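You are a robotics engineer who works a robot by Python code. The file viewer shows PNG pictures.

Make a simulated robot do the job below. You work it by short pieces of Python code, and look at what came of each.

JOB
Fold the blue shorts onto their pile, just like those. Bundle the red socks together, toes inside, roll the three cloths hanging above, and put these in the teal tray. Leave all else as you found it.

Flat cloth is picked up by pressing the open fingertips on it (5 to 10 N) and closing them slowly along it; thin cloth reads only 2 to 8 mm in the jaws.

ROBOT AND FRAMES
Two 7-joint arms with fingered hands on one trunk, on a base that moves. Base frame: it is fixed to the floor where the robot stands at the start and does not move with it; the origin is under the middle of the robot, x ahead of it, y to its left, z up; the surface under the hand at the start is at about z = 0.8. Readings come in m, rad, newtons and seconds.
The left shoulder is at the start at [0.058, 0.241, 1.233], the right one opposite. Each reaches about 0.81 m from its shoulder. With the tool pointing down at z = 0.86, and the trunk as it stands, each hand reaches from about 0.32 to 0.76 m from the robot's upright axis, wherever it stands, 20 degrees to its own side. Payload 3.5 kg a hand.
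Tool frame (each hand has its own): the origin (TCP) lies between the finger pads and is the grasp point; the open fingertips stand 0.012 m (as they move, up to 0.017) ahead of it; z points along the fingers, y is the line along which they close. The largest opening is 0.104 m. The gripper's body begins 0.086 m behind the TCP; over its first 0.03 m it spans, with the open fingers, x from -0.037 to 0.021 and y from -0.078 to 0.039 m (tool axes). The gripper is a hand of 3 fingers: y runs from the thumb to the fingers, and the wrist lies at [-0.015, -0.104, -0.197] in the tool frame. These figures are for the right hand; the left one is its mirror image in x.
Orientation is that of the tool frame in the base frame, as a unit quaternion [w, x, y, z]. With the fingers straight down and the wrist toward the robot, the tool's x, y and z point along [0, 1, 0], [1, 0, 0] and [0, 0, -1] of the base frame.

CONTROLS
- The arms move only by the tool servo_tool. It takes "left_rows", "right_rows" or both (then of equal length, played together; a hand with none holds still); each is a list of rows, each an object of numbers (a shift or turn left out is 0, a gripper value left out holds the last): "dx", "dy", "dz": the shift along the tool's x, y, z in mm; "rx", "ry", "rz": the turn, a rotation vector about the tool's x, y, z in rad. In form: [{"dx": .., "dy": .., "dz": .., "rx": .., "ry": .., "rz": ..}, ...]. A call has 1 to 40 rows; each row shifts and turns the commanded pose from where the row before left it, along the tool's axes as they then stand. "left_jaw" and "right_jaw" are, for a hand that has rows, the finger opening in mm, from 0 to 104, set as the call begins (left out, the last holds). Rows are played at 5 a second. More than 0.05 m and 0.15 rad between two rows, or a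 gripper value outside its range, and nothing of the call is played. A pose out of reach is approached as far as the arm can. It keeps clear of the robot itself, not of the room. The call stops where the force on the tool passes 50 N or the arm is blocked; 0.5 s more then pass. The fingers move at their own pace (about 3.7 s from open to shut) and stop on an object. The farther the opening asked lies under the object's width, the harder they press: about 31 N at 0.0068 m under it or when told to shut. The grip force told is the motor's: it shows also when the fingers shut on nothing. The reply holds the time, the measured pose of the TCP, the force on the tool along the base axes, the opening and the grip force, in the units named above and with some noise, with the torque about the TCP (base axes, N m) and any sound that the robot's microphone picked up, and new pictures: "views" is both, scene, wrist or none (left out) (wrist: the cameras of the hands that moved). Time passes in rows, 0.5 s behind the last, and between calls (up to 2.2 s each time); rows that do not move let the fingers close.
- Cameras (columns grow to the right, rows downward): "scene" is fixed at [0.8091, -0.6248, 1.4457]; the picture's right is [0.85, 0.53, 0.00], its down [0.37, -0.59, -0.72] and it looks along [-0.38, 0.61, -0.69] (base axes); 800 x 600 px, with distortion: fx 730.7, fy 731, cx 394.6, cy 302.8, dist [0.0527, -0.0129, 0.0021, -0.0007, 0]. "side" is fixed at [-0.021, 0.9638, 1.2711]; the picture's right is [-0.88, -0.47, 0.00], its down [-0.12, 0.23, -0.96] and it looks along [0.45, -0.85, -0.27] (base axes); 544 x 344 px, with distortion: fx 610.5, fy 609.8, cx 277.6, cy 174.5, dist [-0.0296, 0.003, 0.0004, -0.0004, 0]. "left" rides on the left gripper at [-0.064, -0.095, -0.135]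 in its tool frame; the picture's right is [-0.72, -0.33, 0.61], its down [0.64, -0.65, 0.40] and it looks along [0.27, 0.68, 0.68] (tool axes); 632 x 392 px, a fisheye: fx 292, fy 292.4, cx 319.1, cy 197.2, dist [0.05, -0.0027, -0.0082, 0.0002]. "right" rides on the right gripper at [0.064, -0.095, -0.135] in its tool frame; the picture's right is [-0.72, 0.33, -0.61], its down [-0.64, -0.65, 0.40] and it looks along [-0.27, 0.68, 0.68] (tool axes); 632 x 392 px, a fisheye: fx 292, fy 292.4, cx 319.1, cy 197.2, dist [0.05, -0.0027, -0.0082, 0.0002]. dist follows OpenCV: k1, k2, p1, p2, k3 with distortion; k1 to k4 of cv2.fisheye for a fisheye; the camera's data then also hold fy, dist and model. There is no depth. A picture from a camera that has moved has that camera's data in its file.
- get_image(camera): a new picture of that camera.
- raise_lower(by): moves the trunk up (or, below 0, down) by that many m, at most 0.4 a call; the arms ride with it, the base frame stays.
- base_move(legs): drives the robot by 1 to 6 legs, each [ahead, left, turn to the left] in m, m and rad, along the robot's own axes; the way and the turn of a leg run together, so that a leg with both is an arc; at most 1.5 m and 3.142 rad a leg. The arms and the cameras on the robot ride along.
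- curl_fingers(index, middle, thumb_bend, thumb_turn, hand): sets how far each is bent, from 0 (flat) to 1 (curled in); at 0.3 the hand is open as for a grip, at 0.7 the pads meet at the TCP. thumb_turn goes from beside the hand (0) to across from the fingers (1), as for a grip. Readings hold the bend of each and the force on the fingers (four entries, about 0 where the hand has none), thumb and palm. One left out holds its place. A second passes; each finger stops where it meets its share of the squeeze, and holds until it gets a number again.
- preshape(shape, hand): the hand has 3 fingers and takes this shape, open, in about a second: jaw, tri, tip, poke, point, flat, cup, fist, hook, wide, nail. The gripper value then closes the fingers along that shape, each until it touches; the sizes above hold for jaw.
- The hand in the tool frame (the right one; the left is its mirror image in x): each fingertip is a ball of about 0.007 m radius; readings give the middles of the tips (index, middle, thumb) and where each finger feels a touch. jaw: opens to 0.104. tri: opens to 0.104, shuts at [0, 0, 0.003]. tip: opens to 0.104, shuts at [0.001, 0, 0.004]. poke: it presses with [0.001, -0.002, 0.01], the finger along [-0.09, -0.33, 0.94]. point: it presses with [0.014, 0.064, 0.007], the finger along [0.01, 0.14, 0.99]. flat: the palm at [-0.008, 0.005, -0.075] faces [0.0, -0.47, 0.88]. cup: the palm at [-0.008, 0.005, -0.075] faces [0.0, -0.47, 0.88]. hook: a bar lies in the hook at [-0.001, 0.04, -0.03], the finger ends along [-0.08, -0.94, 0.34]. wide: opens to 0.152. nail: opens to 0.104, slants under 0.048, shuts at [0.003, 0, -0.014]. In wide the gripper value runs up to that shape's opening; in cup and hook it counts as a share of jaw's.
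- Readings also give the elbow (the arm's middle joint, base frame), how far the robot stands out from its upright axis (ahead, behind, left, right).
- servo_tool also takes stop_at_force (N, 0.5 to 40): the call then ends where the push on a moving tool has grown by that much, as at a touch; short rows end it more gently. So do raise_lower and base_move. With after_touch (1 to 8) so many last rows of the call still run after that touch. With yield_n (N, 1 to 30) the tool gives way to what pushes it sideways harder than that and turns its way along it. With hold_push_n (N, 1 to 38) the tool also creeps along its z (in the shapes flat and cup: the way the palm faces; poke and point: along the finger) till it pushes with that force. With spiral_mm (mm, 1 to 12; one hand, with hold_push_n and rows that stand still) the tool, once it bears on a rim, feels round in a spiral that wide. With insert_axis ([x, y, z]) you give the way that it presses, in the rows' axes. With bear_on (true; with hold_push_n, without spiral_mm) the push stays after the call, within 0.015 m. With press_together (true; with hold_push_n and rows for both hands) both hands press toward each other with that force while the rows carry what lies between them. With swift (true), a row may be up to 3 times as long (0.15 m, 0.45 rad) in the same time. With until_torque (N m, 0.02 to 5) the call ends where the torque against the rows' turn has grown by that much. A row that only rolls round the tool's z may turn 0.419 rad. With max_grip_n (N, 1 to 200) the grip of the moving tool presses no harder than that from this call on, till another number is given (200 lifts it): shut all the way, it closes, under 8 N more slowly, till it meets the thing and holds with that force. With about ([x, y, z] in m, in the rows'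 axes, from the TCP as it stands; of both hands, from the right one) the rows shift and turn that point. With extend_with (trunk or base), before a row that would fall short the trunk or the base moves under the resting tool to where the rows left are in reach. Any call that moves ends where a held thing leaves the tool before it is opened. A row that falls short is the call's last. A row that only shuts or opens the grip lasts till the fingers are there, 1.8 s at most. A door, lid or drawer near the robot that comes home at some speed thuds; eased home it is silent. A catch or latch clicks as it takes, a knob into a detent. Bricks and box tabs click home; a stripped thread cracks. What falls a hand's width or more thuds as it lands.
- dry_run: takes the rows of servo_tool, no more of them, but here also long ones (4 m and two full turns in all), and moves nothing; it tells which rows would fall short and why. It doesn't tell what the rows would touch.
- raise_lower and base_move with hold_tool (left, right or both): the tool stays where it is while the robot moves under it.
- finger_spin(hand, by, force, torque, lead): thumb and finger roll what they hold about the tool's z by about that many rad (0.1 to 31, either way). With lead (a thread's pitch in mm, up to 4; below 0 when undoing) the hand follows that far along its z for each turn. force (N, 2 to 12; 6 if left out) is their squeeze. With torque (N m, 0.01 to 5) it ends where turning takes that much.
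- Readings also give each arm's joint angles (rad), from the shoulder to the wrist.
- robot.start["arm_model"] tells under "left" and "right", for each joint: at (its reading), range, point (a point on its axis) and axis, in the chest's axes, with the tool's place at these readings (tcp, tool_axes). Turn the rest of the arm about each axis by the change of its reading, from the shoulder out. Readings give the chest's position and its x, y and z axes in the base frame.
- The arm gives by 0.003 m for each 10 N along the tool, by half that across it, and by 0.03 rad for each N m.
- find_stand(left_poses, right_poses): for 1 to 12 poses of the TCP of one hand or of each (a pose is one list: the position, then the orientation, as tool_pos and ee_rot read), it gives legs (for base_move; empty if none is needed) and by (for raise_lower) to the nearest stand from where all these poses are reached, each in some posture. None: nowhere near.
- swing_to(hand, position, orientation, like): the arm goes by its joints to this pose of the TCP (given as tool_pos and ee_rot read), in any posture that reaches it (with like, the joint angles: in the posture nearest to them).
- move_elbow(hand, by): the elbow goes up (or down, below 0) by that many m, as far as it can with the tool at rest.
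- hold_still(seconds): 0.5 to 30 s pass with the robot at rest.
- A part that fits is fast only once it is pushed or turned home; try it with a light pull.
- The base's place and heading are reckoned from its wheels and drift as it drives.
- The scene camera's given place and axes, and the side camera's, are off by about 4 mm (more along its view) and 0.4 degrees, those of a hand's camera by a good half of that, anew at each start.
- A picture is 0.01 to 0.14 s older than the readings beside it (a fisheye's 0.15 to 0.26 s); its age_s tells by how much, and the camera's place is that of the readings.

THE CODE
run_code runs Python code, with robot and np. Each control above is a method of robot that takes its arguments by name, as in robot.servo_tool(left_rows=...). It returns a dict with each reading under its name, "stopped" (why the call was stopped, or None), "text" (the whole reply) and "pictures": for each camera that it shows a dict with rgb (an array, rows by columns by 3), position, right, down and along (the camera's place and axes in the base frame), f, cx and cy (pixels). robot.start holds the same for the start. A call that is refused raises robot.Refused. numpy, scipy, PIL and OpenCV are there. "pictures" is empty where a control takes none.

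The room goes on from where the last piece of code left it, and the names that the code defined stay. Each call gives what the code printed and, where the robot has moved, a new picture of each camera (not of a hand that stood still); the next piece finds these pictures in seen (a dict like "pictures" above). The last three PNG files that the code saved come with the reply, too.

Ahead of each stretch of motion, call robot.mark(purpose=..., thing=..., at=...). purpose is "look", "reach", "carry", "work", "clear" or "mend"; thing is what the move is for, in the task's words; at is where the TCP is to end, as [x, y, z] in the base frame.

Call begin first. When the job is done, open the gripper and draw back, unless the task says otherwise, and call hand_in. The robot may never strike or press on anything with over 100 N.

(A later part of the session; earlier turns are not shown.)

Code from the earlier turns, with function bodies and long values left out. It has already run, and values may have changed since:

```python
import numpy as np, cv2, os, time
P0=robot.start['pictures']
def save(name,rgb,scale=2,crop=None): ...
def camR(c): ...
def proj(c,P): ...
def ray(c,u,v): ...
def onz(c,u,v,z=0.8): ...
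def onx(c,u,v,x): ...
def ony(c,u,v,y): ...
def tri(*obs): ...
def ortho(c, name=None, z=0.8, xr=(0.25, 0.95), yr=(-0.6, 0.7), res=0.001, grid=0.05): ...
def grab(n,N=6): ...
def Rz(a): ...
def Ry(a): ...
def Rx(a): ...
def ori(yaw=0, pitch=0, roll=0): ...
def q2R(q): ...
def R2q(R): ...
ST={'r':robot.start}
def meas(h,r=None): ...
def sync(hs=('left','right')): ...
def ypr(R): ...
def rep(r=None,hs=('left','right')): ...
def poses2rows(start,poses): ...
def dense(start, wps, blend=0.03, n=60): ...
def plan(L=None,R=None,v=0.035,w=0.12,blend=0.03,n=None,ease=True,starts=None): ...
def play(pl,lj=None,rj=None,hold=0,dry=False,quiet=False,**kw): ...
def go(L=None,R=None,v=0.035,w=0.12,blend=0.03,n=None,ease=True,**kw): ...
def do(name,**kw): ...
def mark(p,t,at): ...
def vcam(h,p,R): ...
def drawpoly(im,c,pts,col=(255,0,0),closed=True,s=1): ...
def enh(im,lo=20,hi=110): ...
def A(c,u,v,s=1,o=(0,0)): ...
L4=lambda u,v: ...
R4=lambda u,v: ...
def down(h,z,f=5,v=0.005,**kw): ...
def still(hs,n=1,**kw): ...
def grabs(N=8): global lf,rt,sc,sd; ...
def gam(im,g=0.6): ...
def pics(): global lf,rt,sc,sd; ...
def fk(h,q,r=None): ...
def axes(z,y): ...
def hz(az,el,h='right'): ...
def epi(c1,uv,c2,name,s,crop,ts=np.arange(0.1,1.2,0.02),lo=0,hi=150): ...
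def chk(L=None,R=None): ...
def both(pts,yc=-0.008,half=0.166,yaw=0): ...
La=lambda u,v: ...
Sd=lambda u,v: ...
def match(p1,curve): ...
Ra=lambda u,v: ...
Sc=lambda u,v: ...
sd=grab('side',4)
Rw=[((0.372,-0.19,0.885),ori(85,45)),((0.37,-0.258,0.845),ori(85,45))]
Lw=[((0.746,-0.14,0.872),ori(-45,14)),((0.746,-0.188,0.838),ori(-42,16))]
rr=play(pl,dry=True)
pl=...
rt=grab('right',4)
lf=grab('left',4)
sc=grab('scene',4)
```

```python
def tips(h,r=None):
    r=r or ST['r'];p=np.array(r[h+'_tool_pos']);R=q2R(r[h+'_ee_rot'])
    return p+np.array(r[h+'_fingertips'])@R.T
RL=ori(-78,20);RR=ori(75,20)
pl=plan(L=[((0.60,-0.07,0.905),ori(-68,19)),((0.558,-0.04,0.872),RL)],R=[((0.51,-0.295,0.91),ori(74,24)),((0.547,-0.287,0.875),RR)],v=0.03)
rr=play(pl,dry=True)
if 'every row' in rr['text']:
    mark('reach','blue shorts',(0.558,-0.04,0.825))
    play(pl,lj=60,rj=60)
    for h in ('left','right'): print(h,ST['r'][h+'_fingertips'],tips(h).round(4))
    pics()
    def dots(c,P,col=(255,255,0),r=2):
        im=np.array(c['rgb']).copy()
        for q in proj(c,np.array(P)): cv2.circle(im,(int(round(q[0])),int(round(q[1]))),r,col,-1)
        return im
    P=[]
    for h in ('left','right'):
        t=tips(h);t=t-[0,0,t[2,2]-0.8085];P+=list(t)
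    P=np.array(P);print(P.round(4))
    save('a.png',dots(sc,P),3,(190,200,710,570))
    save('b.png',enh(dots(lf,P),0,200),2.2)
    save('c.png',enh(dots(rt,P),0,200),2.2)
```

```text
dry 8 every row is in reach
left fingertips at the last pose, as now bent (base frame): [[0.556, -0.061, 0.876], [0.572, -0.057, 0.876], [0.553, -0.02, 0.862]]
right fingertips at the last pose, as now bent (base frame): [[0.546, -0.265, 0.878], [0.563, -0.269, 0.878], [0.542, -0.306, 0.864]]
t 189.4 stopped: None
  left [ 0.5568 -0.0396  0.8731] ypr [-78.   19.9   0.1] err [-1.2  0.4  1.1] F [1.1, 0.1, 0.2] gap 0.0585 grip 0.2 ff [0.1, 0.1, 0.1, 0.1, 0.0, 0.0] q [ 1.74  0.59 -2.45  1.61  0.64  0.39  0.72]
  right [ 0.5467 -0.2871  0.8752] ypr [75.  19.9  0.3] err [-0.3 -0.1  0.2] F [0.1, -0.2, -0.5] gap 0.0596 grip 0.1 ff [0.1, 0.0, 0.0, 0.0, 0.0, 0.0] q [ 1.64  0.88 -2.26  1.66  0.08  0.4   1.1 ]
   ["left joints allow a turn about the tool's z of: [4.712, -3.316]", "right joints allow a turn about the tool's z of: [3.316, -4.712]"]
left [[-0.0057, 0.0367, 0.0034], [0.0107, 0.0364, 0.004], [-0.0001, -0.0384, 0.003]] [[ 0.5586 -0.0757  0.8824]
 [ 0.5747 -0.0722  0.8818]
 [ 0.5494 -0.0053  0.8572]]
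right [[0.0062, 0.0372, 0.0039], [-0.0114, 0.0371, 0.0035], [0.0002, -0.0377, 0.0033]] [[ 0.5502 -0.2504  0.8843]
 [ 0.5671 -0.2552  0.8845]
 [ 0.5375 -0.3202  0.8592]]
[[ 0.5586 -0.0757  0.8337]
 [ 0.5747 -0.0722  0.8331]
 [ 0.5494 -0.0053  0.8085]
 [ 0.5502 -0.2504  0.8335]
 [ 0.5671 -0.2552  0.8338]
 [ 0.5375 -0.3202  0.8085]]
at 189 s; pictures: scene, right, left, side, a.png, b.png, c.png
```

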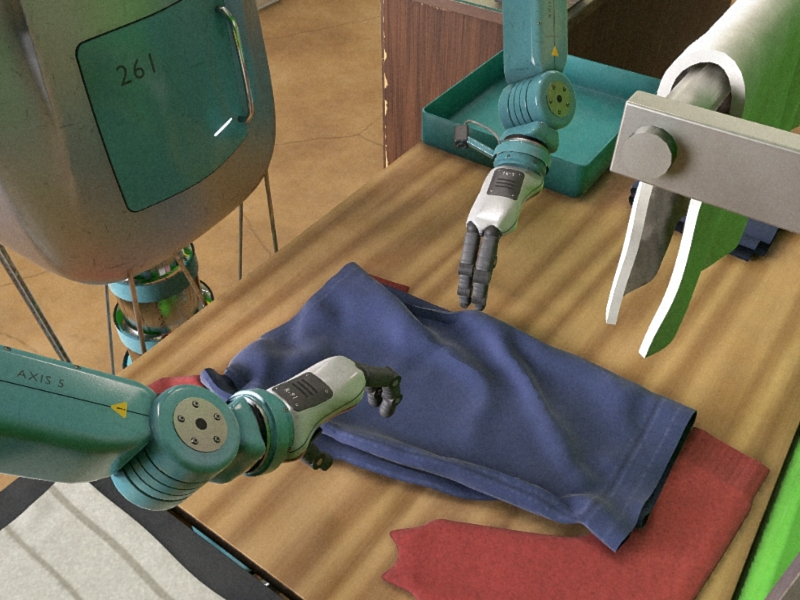

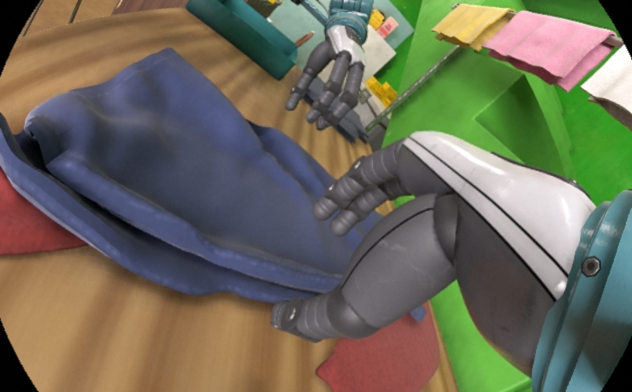

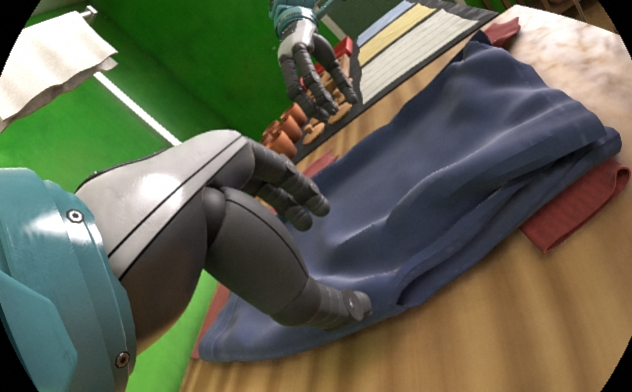

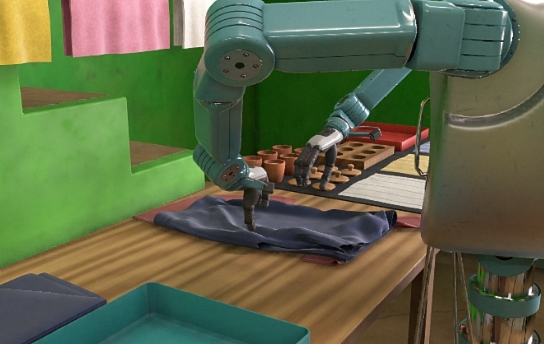

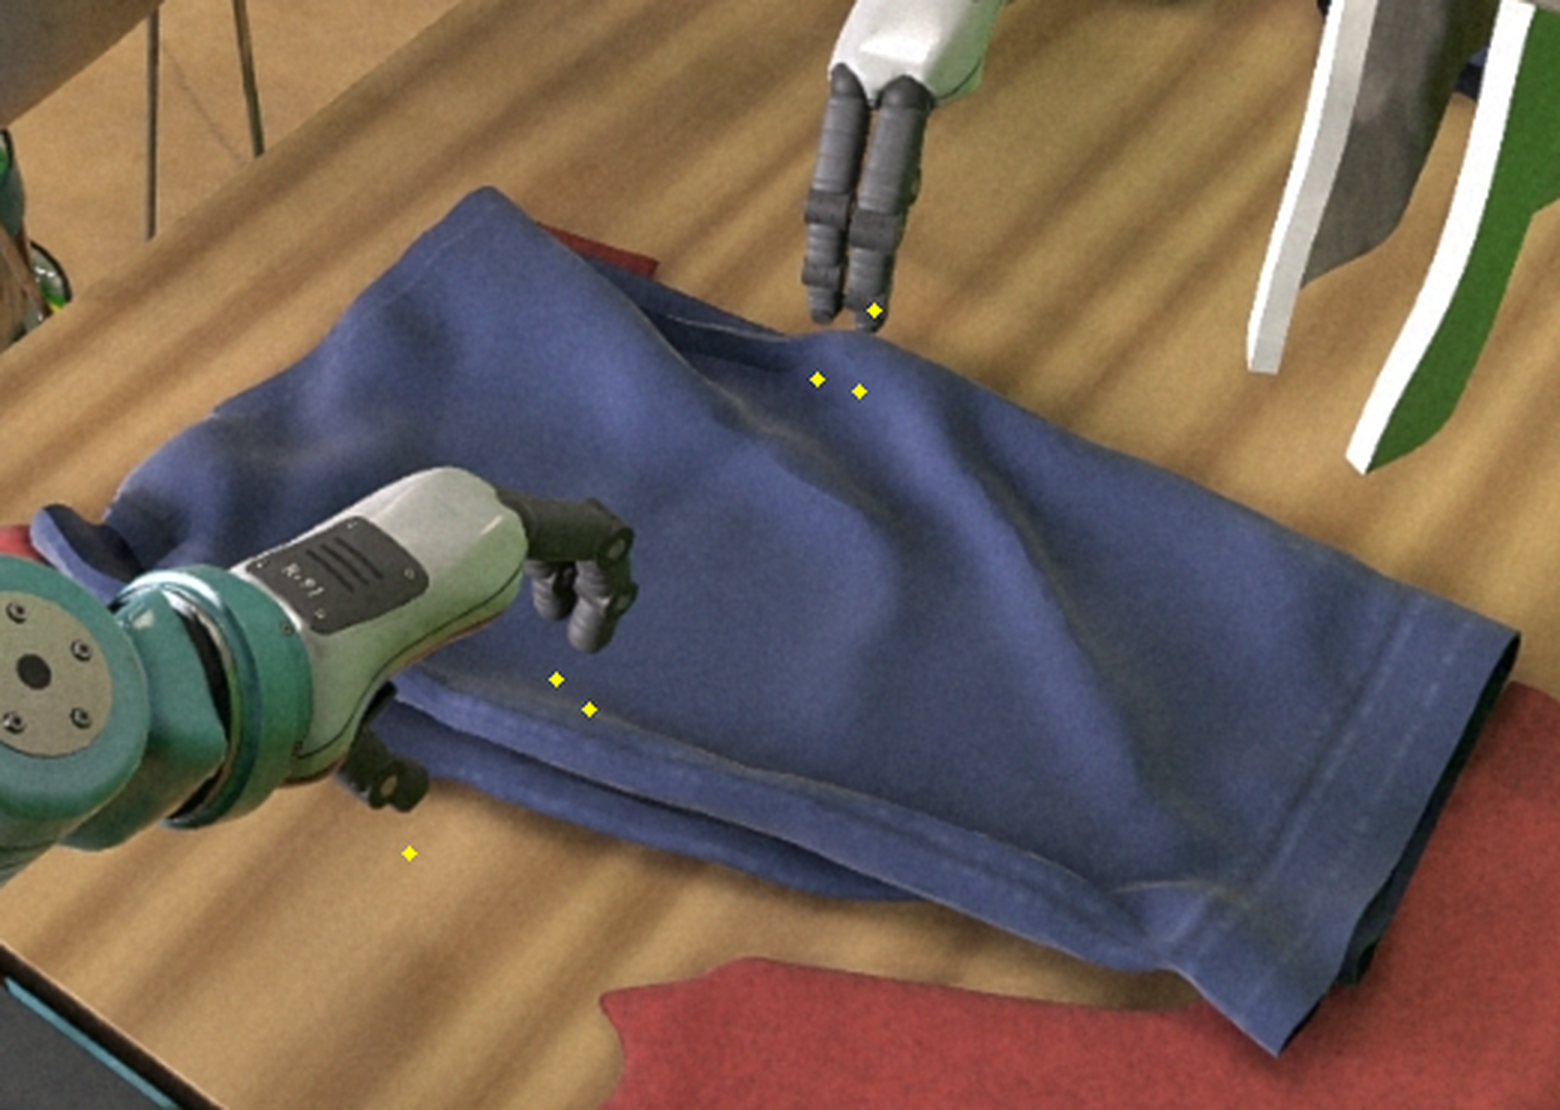

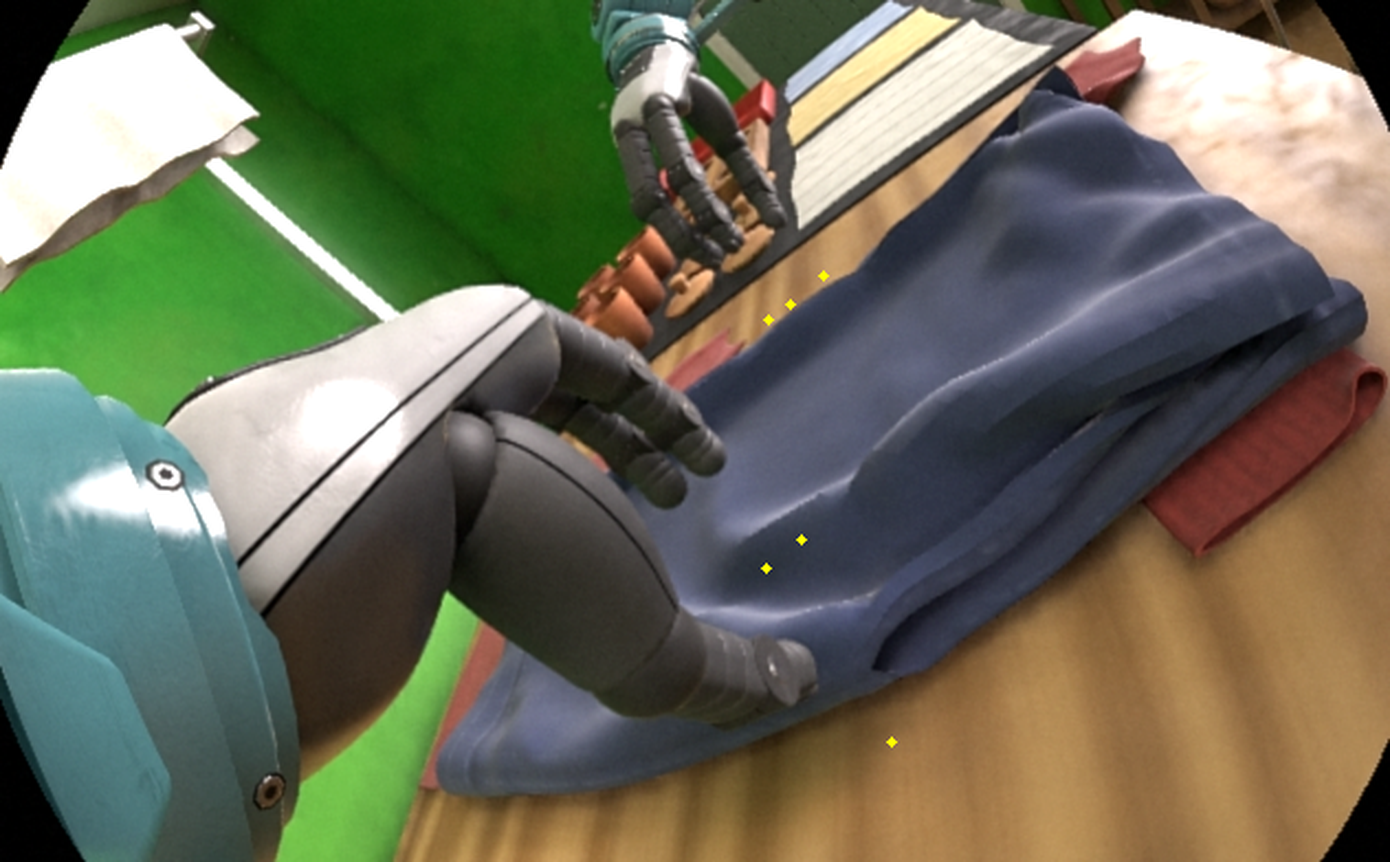

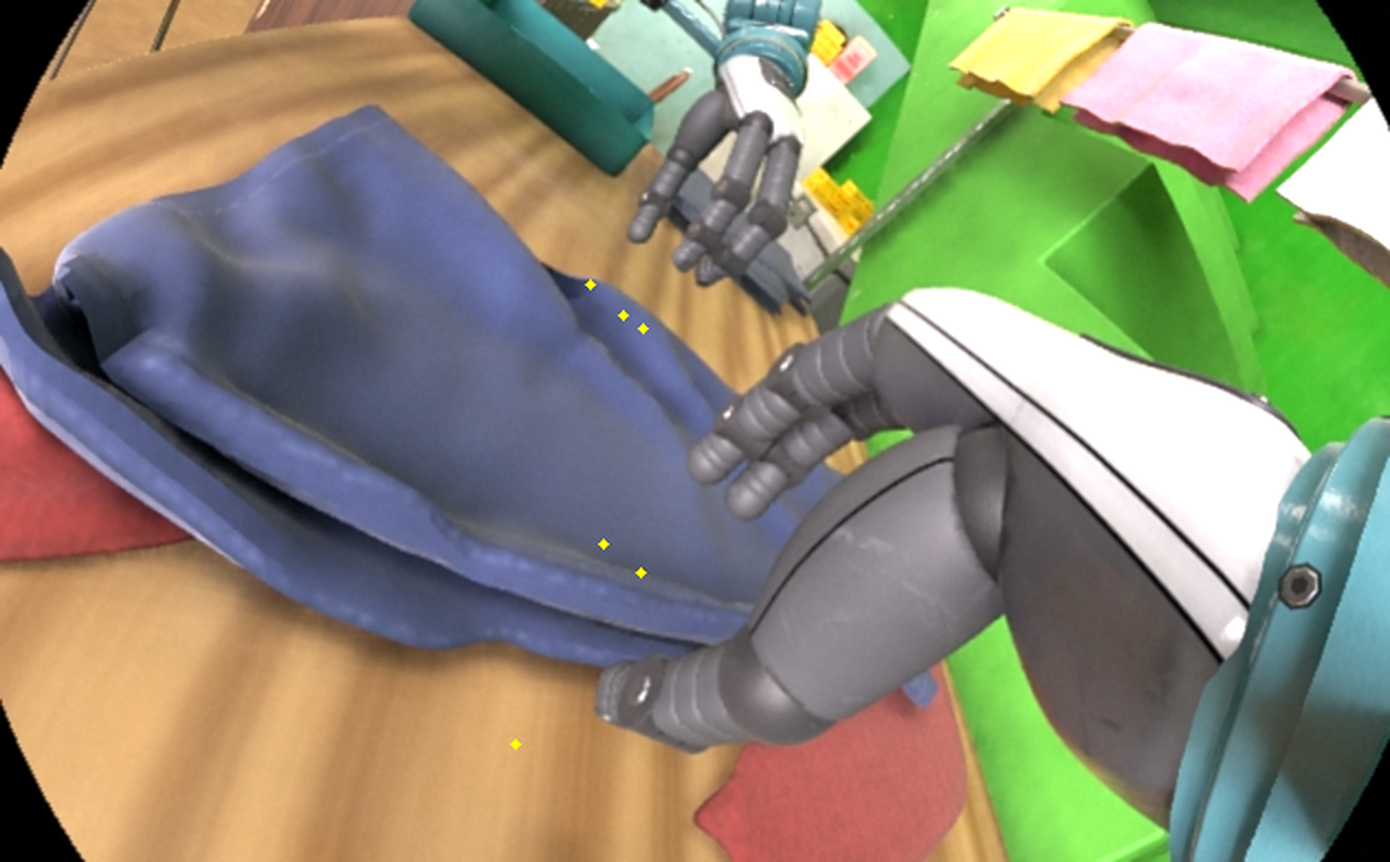

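```python
for uv in ((880,668),(920,672),(800,705),(700,750),(445,785)):
    print('L',uv,onz(lf,uv[0]/2.2,uv[1]/2.2,0.803).round(3),onz(lf,uv[0]/2.2,uv[1]/2.2,0.81).round(3))
for uv in ((420,648),(520,648),(600,665)):
    print('R',uv,onz(rt,uv[0]/2.2,uv[1]/2.2,0.803).round(3),onz(rt,uv[0]/2.2,uv[1]/2.2,0.812).round(3))
print(tri((rt,440/2.2,515/2.2),A(sc,460,595,3.2,(190,240))))
print(tri((lf,880/2.2,668/2.2),A(sd,635,392,4,(100,150))))
# the reference pile once more
ortho(P0['side'],'o1.png',z=0.828,xr=(0.58,0.96),yr=(0.25,0.65),res=0.0005,grid=0.05)
save('a.png',enh(P0['side']['rgb'],0,140),6,(0,250,200,344))
```

```text
L (880, 668) [ 0.552 -0.035  0.803] [ 0.549 -0.03   0.81 ]
L (920, 672) [ 0.539 -0.027  0.803] [ 0.535 -0.023  0.81 ]
L (800, 705) [ 0.585 -0.034  0.803] [ 0.58  -0.029  0.81 ]
L (700, 750) [ 0.633 -0.031  0.803] [ 0.626 -0.026  0.81 ]
L (445, 785) [ 0.859 -0.061  0.803] [ 0.843 -0.055  0.81 ]
R (420, 648) [ 0.505 -0.298  0.803] [ 0.502 -0.303  0.812]
R (520, 648) [ 0.539 -0.283  0.803] [ 0.534 -0.289  0.812]
R (600, 665) [ 0.572 -0.277  0.803] [ 0.566 -0.284  0.812]
(array([ 0.4998, -0.2542,  0.8086]), [0.0034, 0.0034])
(array([ 0.553 , -0.037 ,  0.8002]), [0.0006, 0.0006])
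at 189 s; pictures: o1.png, a.png
```

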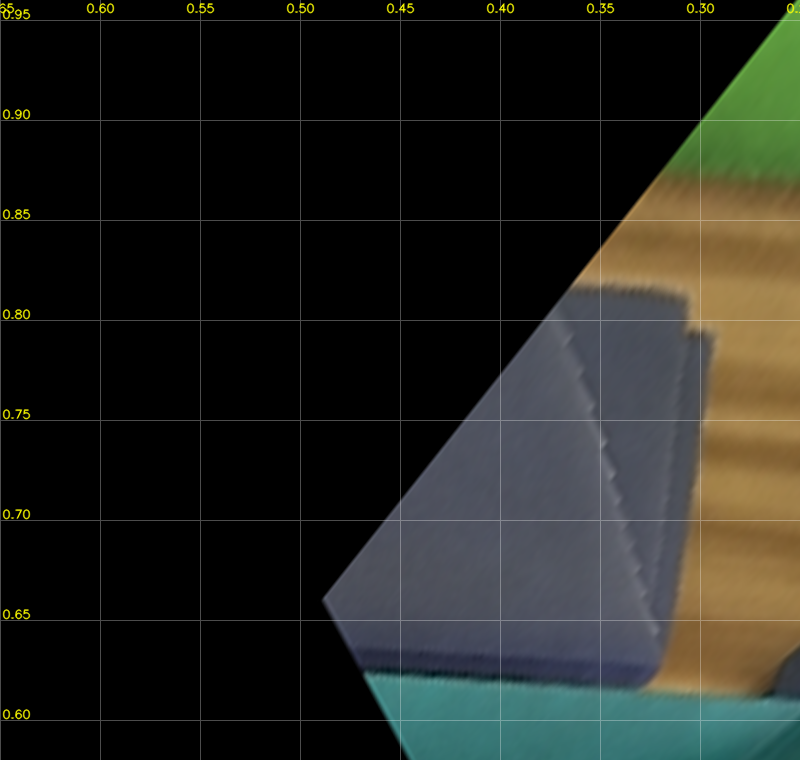

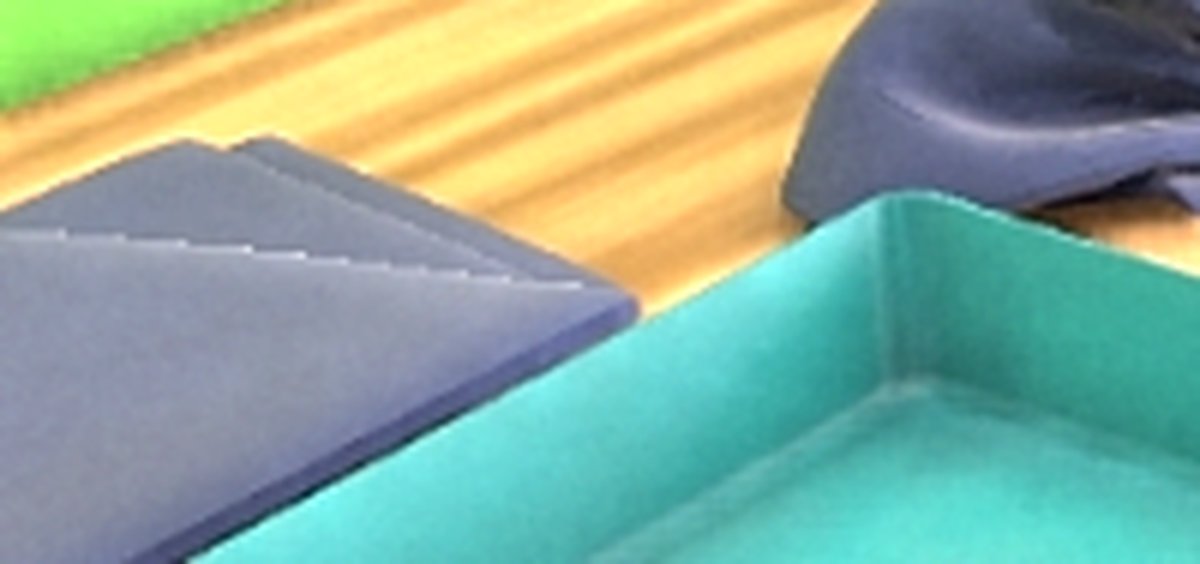

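```python
go(L=[((0.567,-0.043,0.826),RL)],R=[((0.554,-0.273,0.826),RR)],v=0.014,stop_at_force=6)
print(tips('left').round(4),tips('right').round(4))
pl=plan(L=[((0.569,-0.063,0.8168),RL)],R=[((0.558,-0.253,0.8168),RR)],n=11,ease=False)
play(pl,lj=0,rj=0,hold=3)
for h in ('left','right'): print(h,ST['r'][h+'_fingertips'])
pics()
save('a.png',sc['rgb'],3,(190,200,710,570))
save('b.png',enh(lf['rgb'],0,200),2.2)
save('c.png',enh(rt['rgb'],0,200),2.2)
```

```text
t 191.8 stopped: None
  left [ 0.5662 -0.0417  0.8268] ypr [-77.8  19.8  -0. ] err [-0.8  1.3  0.8] F [0.5, 0.6, 0.5] gap 0.0585 grip 0.0 ff [0.1, 0.0, 0.0, 0.0, 0.0, 0.0] q [ 1.56  0.55 -2.36  1.43  0.53  0.43  0.76]
  right [ 0.5538 -0.2721  0.8258] ypr [75.  20.1  0.2] err [-0.2  0.9 -0.2] F [0.2, -0.3, 0.2] gap 0.0596 grip 0.0 ff [0.1, 0.1, 0.1, 0.0, 0.0, 0.1] q [ 1.44  0.78 -2.15  1.5   0.11  0.42  1.01]
   ["left joints allow a turn about the tool's z of: [4.712, -3.665]", "right joints allow a turn about the tool's z of: [3.491, -4.538]"]
[[ 0.5682 -0.0778  0.836 ]
 [ 0.5842 -0.0742  0.8354]
 [ 0.5587 -0.0074  0.811 ]] [[ 0.5572 -0.2355  0.8349]
 [ 0.5742 -0.2402  0.8352]
 [ 0.5447 -0.3051  0.8098]]
t 195.1 stopped: None
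  left [ 0.568  -0.0624  0.819 ] ypr [-77.9  19.8   0.1] err [-1.   0.6  2.2] F [0.3, 2.0, 2.8] gap 0.0 grip 30.9 ff [0.0, 0.0, 0.1, 0.0, 0.0, 0.0] q [ 1.53  0.5  -2.33  1.39  0.54  0.4   0.76]
  right [ 0.5575 -0.2521  0.8185] ypr [75.  20.1  0.2] err [-0.5  0.9  1.7] F [0.2, -1.4, 2.5] gap 0.0 grip 31.1 ff [0.1, 0.1, 0.0, 0.0, 0.0, 0.1] q [ 1.42  0.73 -2.13  1.47  0.12  0.39  1.01]
   ["left joints allow a turn about the tool's z of: [4.712, -3.84]", "right joints allow a turn about the tool's z of: [3.665, -4.538]"]
left [[-0.0076, 0.0032, 0.004], [0.0111, 0.004, 0.0044], [0.0011, -0.0125, 0.0031]]
right [[0.0063, 0.0038, 0.0038], [-0.0115, -0.0008, 0.004], [-0.0003, -0.0098, 0.004]]
at 195 s; pictures: scene, right, left, side, a.png, b.png, c.png
```

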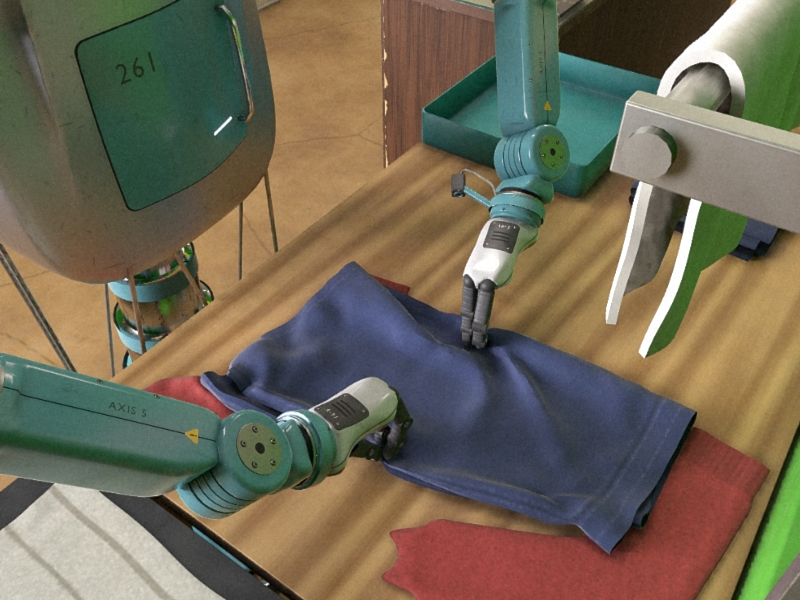

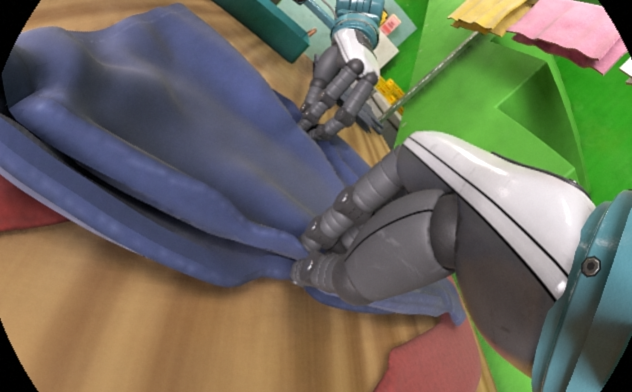

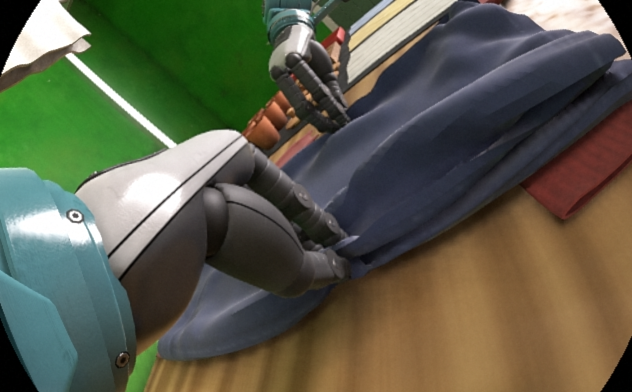

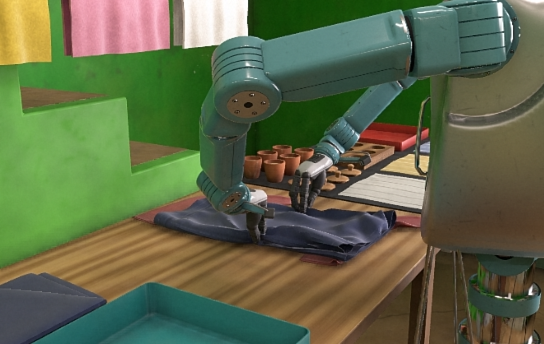

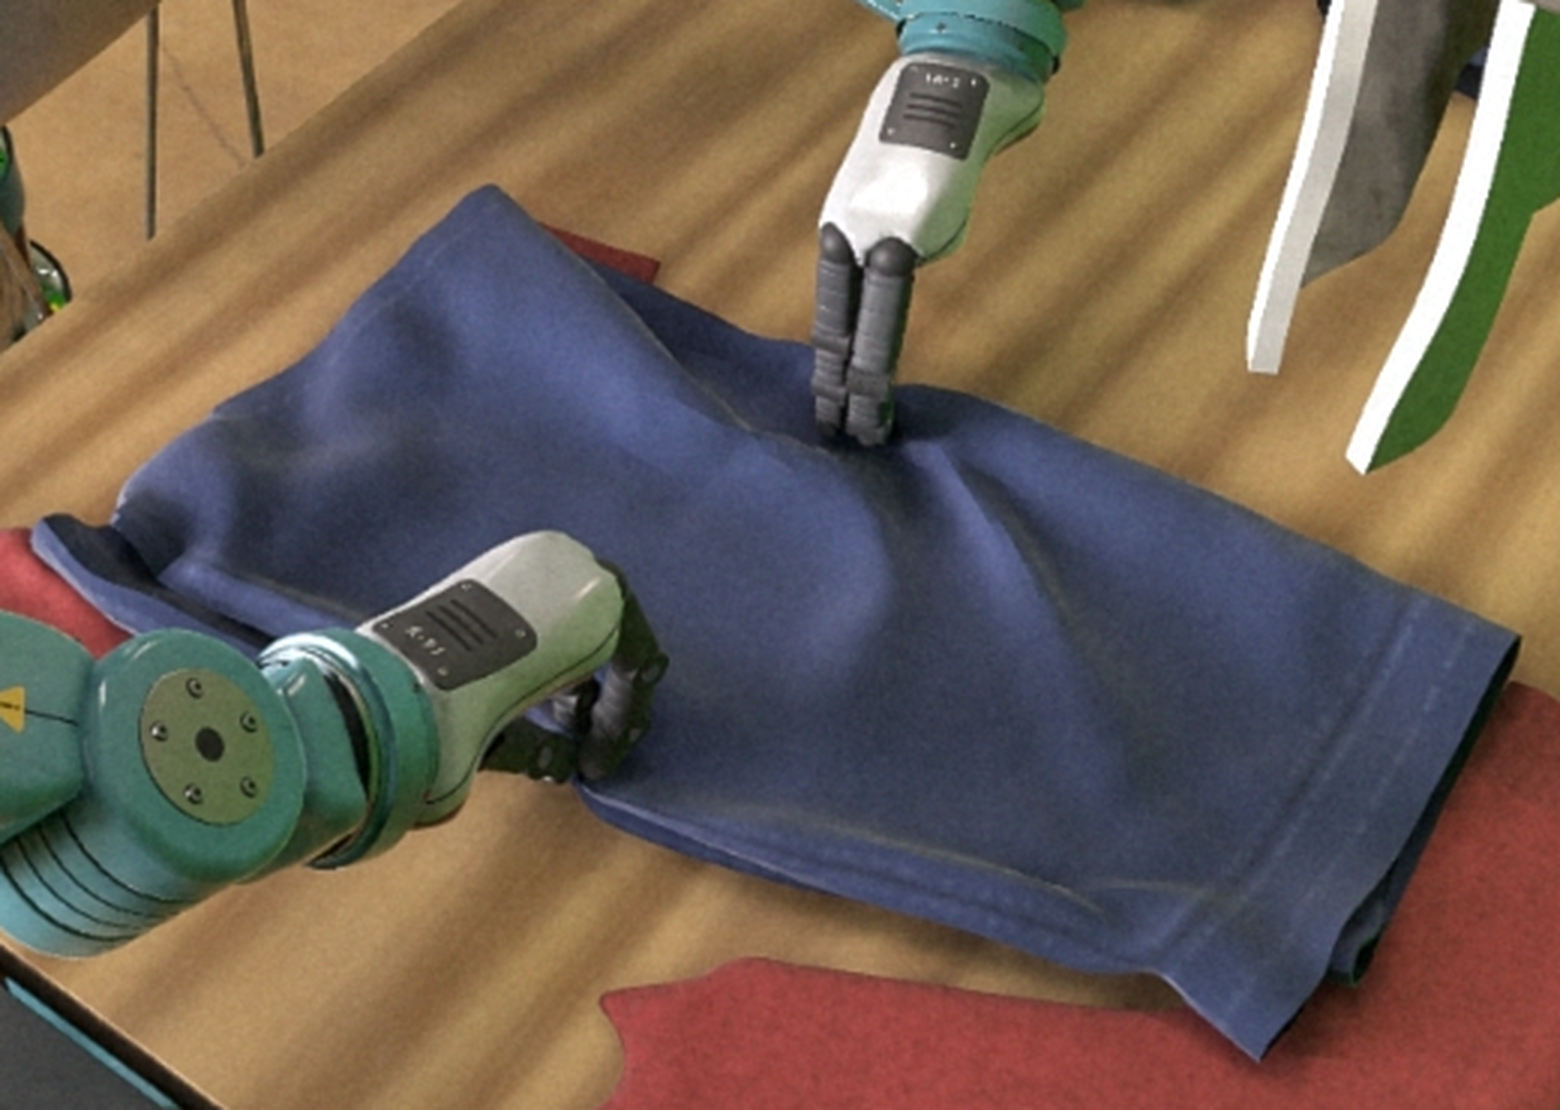

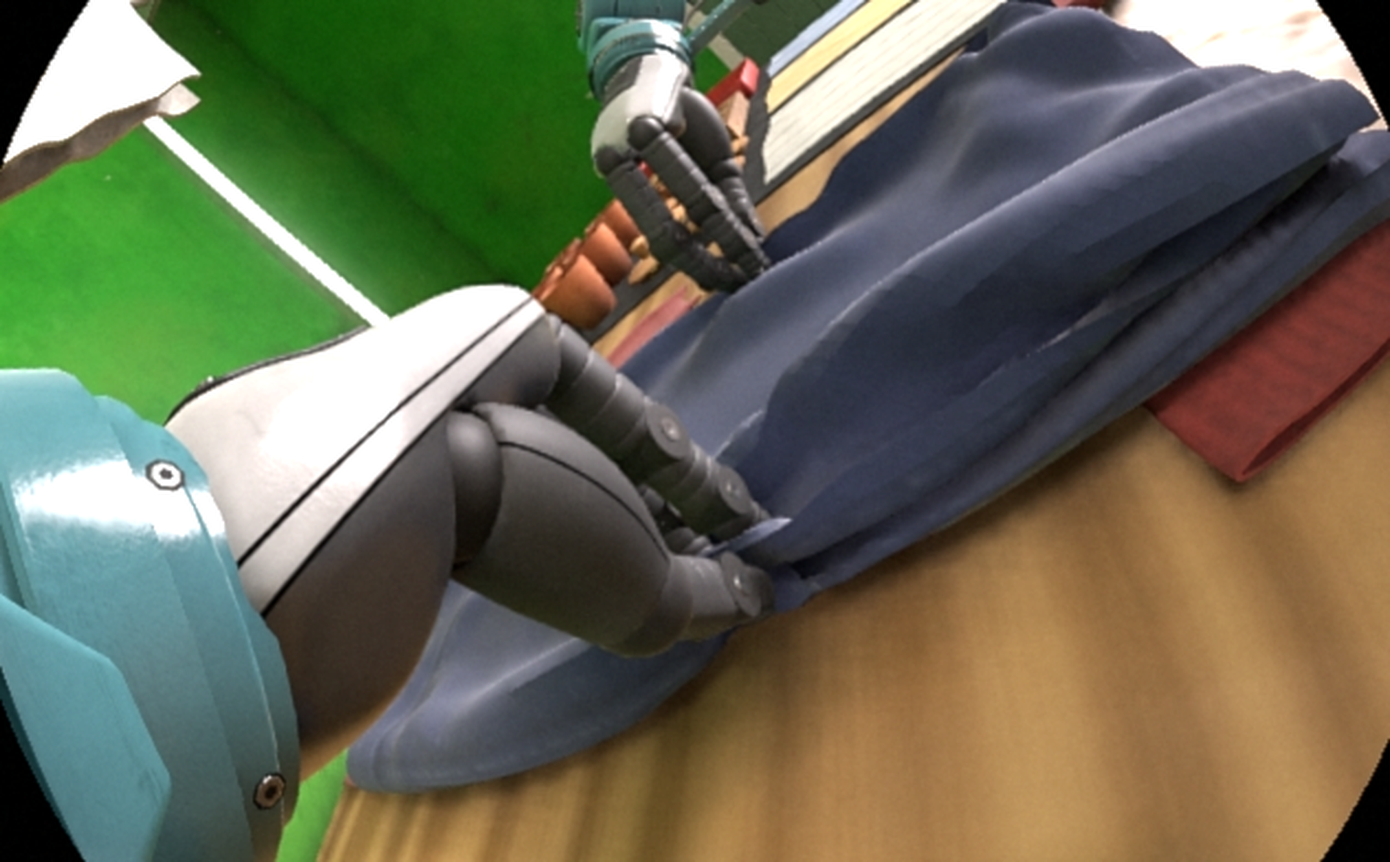

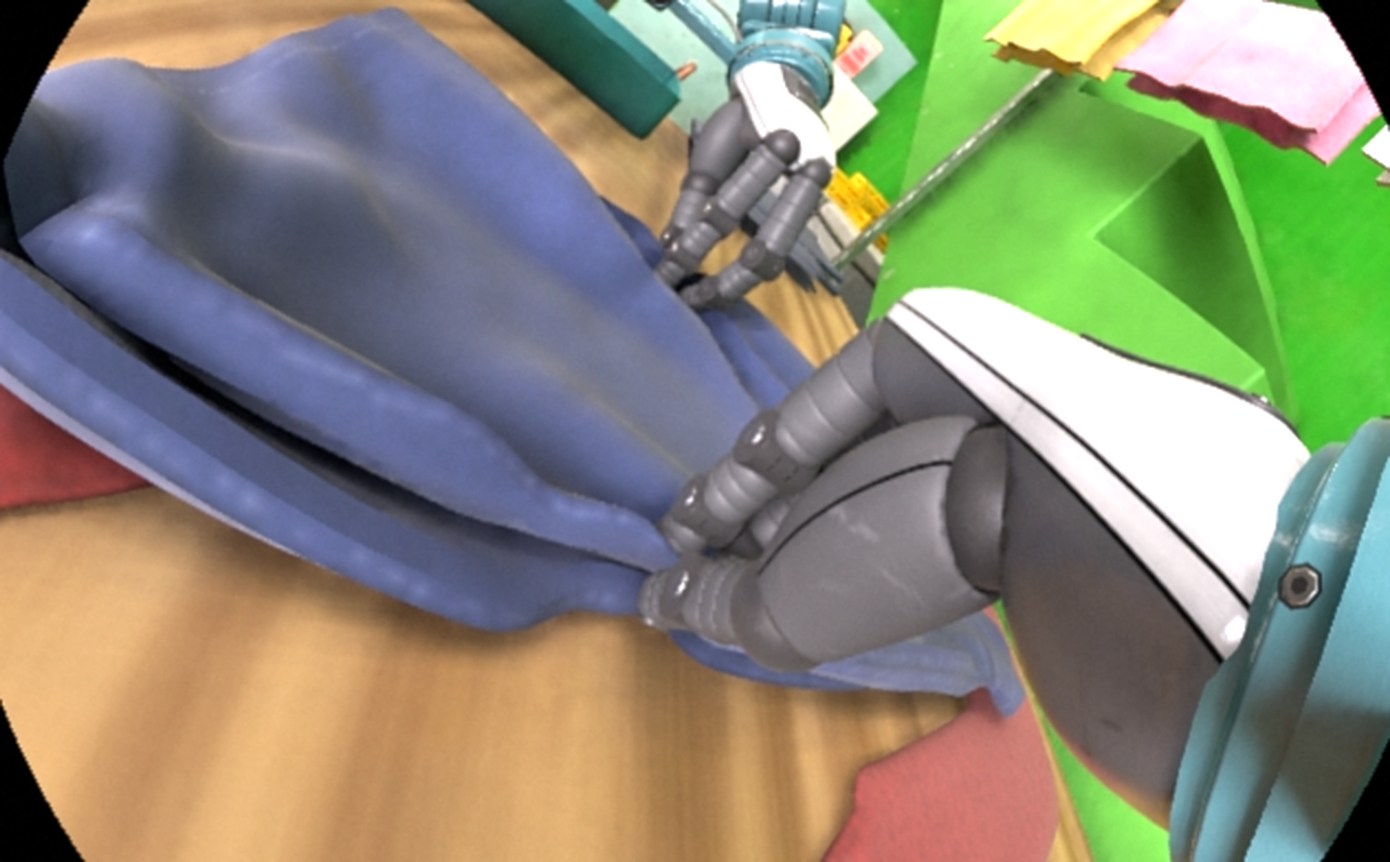

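```python
mark('carry','blue shorts',(0.63,-0.05,1.12))
go(L=[((0.569,-0.055,0.858),ori(-78,28))],R=[((0.558,-0.26,0.858),ori(75,28))],v=0.012)
pics()
save('a.png',sc['rgb'],3,(190,200,710,570))
save('b.png',enh(lf['rgb'],0,200),2.2)
save('c.png',enh(rt['rgb'],0,200),2.2)
```

```text
t 196.7 stopped: None
  left [ 0.5681 -0.0537  0.8584] ypr [-77.9  27.9   0.1] err [-0.9  1.3  0.4] F [0.8, 0.9, -0.8] gap 0.0 grip 31.1 ff [0.1, 0.1, 0.0, 0.0, 0.0, 0.0] q [ 1.53  0.62 -2.25  1.46  0.54  0.5   0.71]
  right [ 0.5578 -0.2596  0.8585] ypr [75.  28.1  0.1] err [-0.2  0.4  0.5] F [0.5, -0.4, -1.1] gap 0.0 grip 31.6 ff [0.1, 0.0, 0.1, 0.0, 0.1, 0.1] q [ 1.39  0.84 -2.02  1.52  0.14  0.49  0.95]
   ["left joints allow a turn about the tool's z of: [4.538, -2.793]", "right joints allow a turn about the tool's z of: [3.491, -4.363]"]
at 197 s; pictures: scene, right, left, side, a.png, b.png, c.png
```

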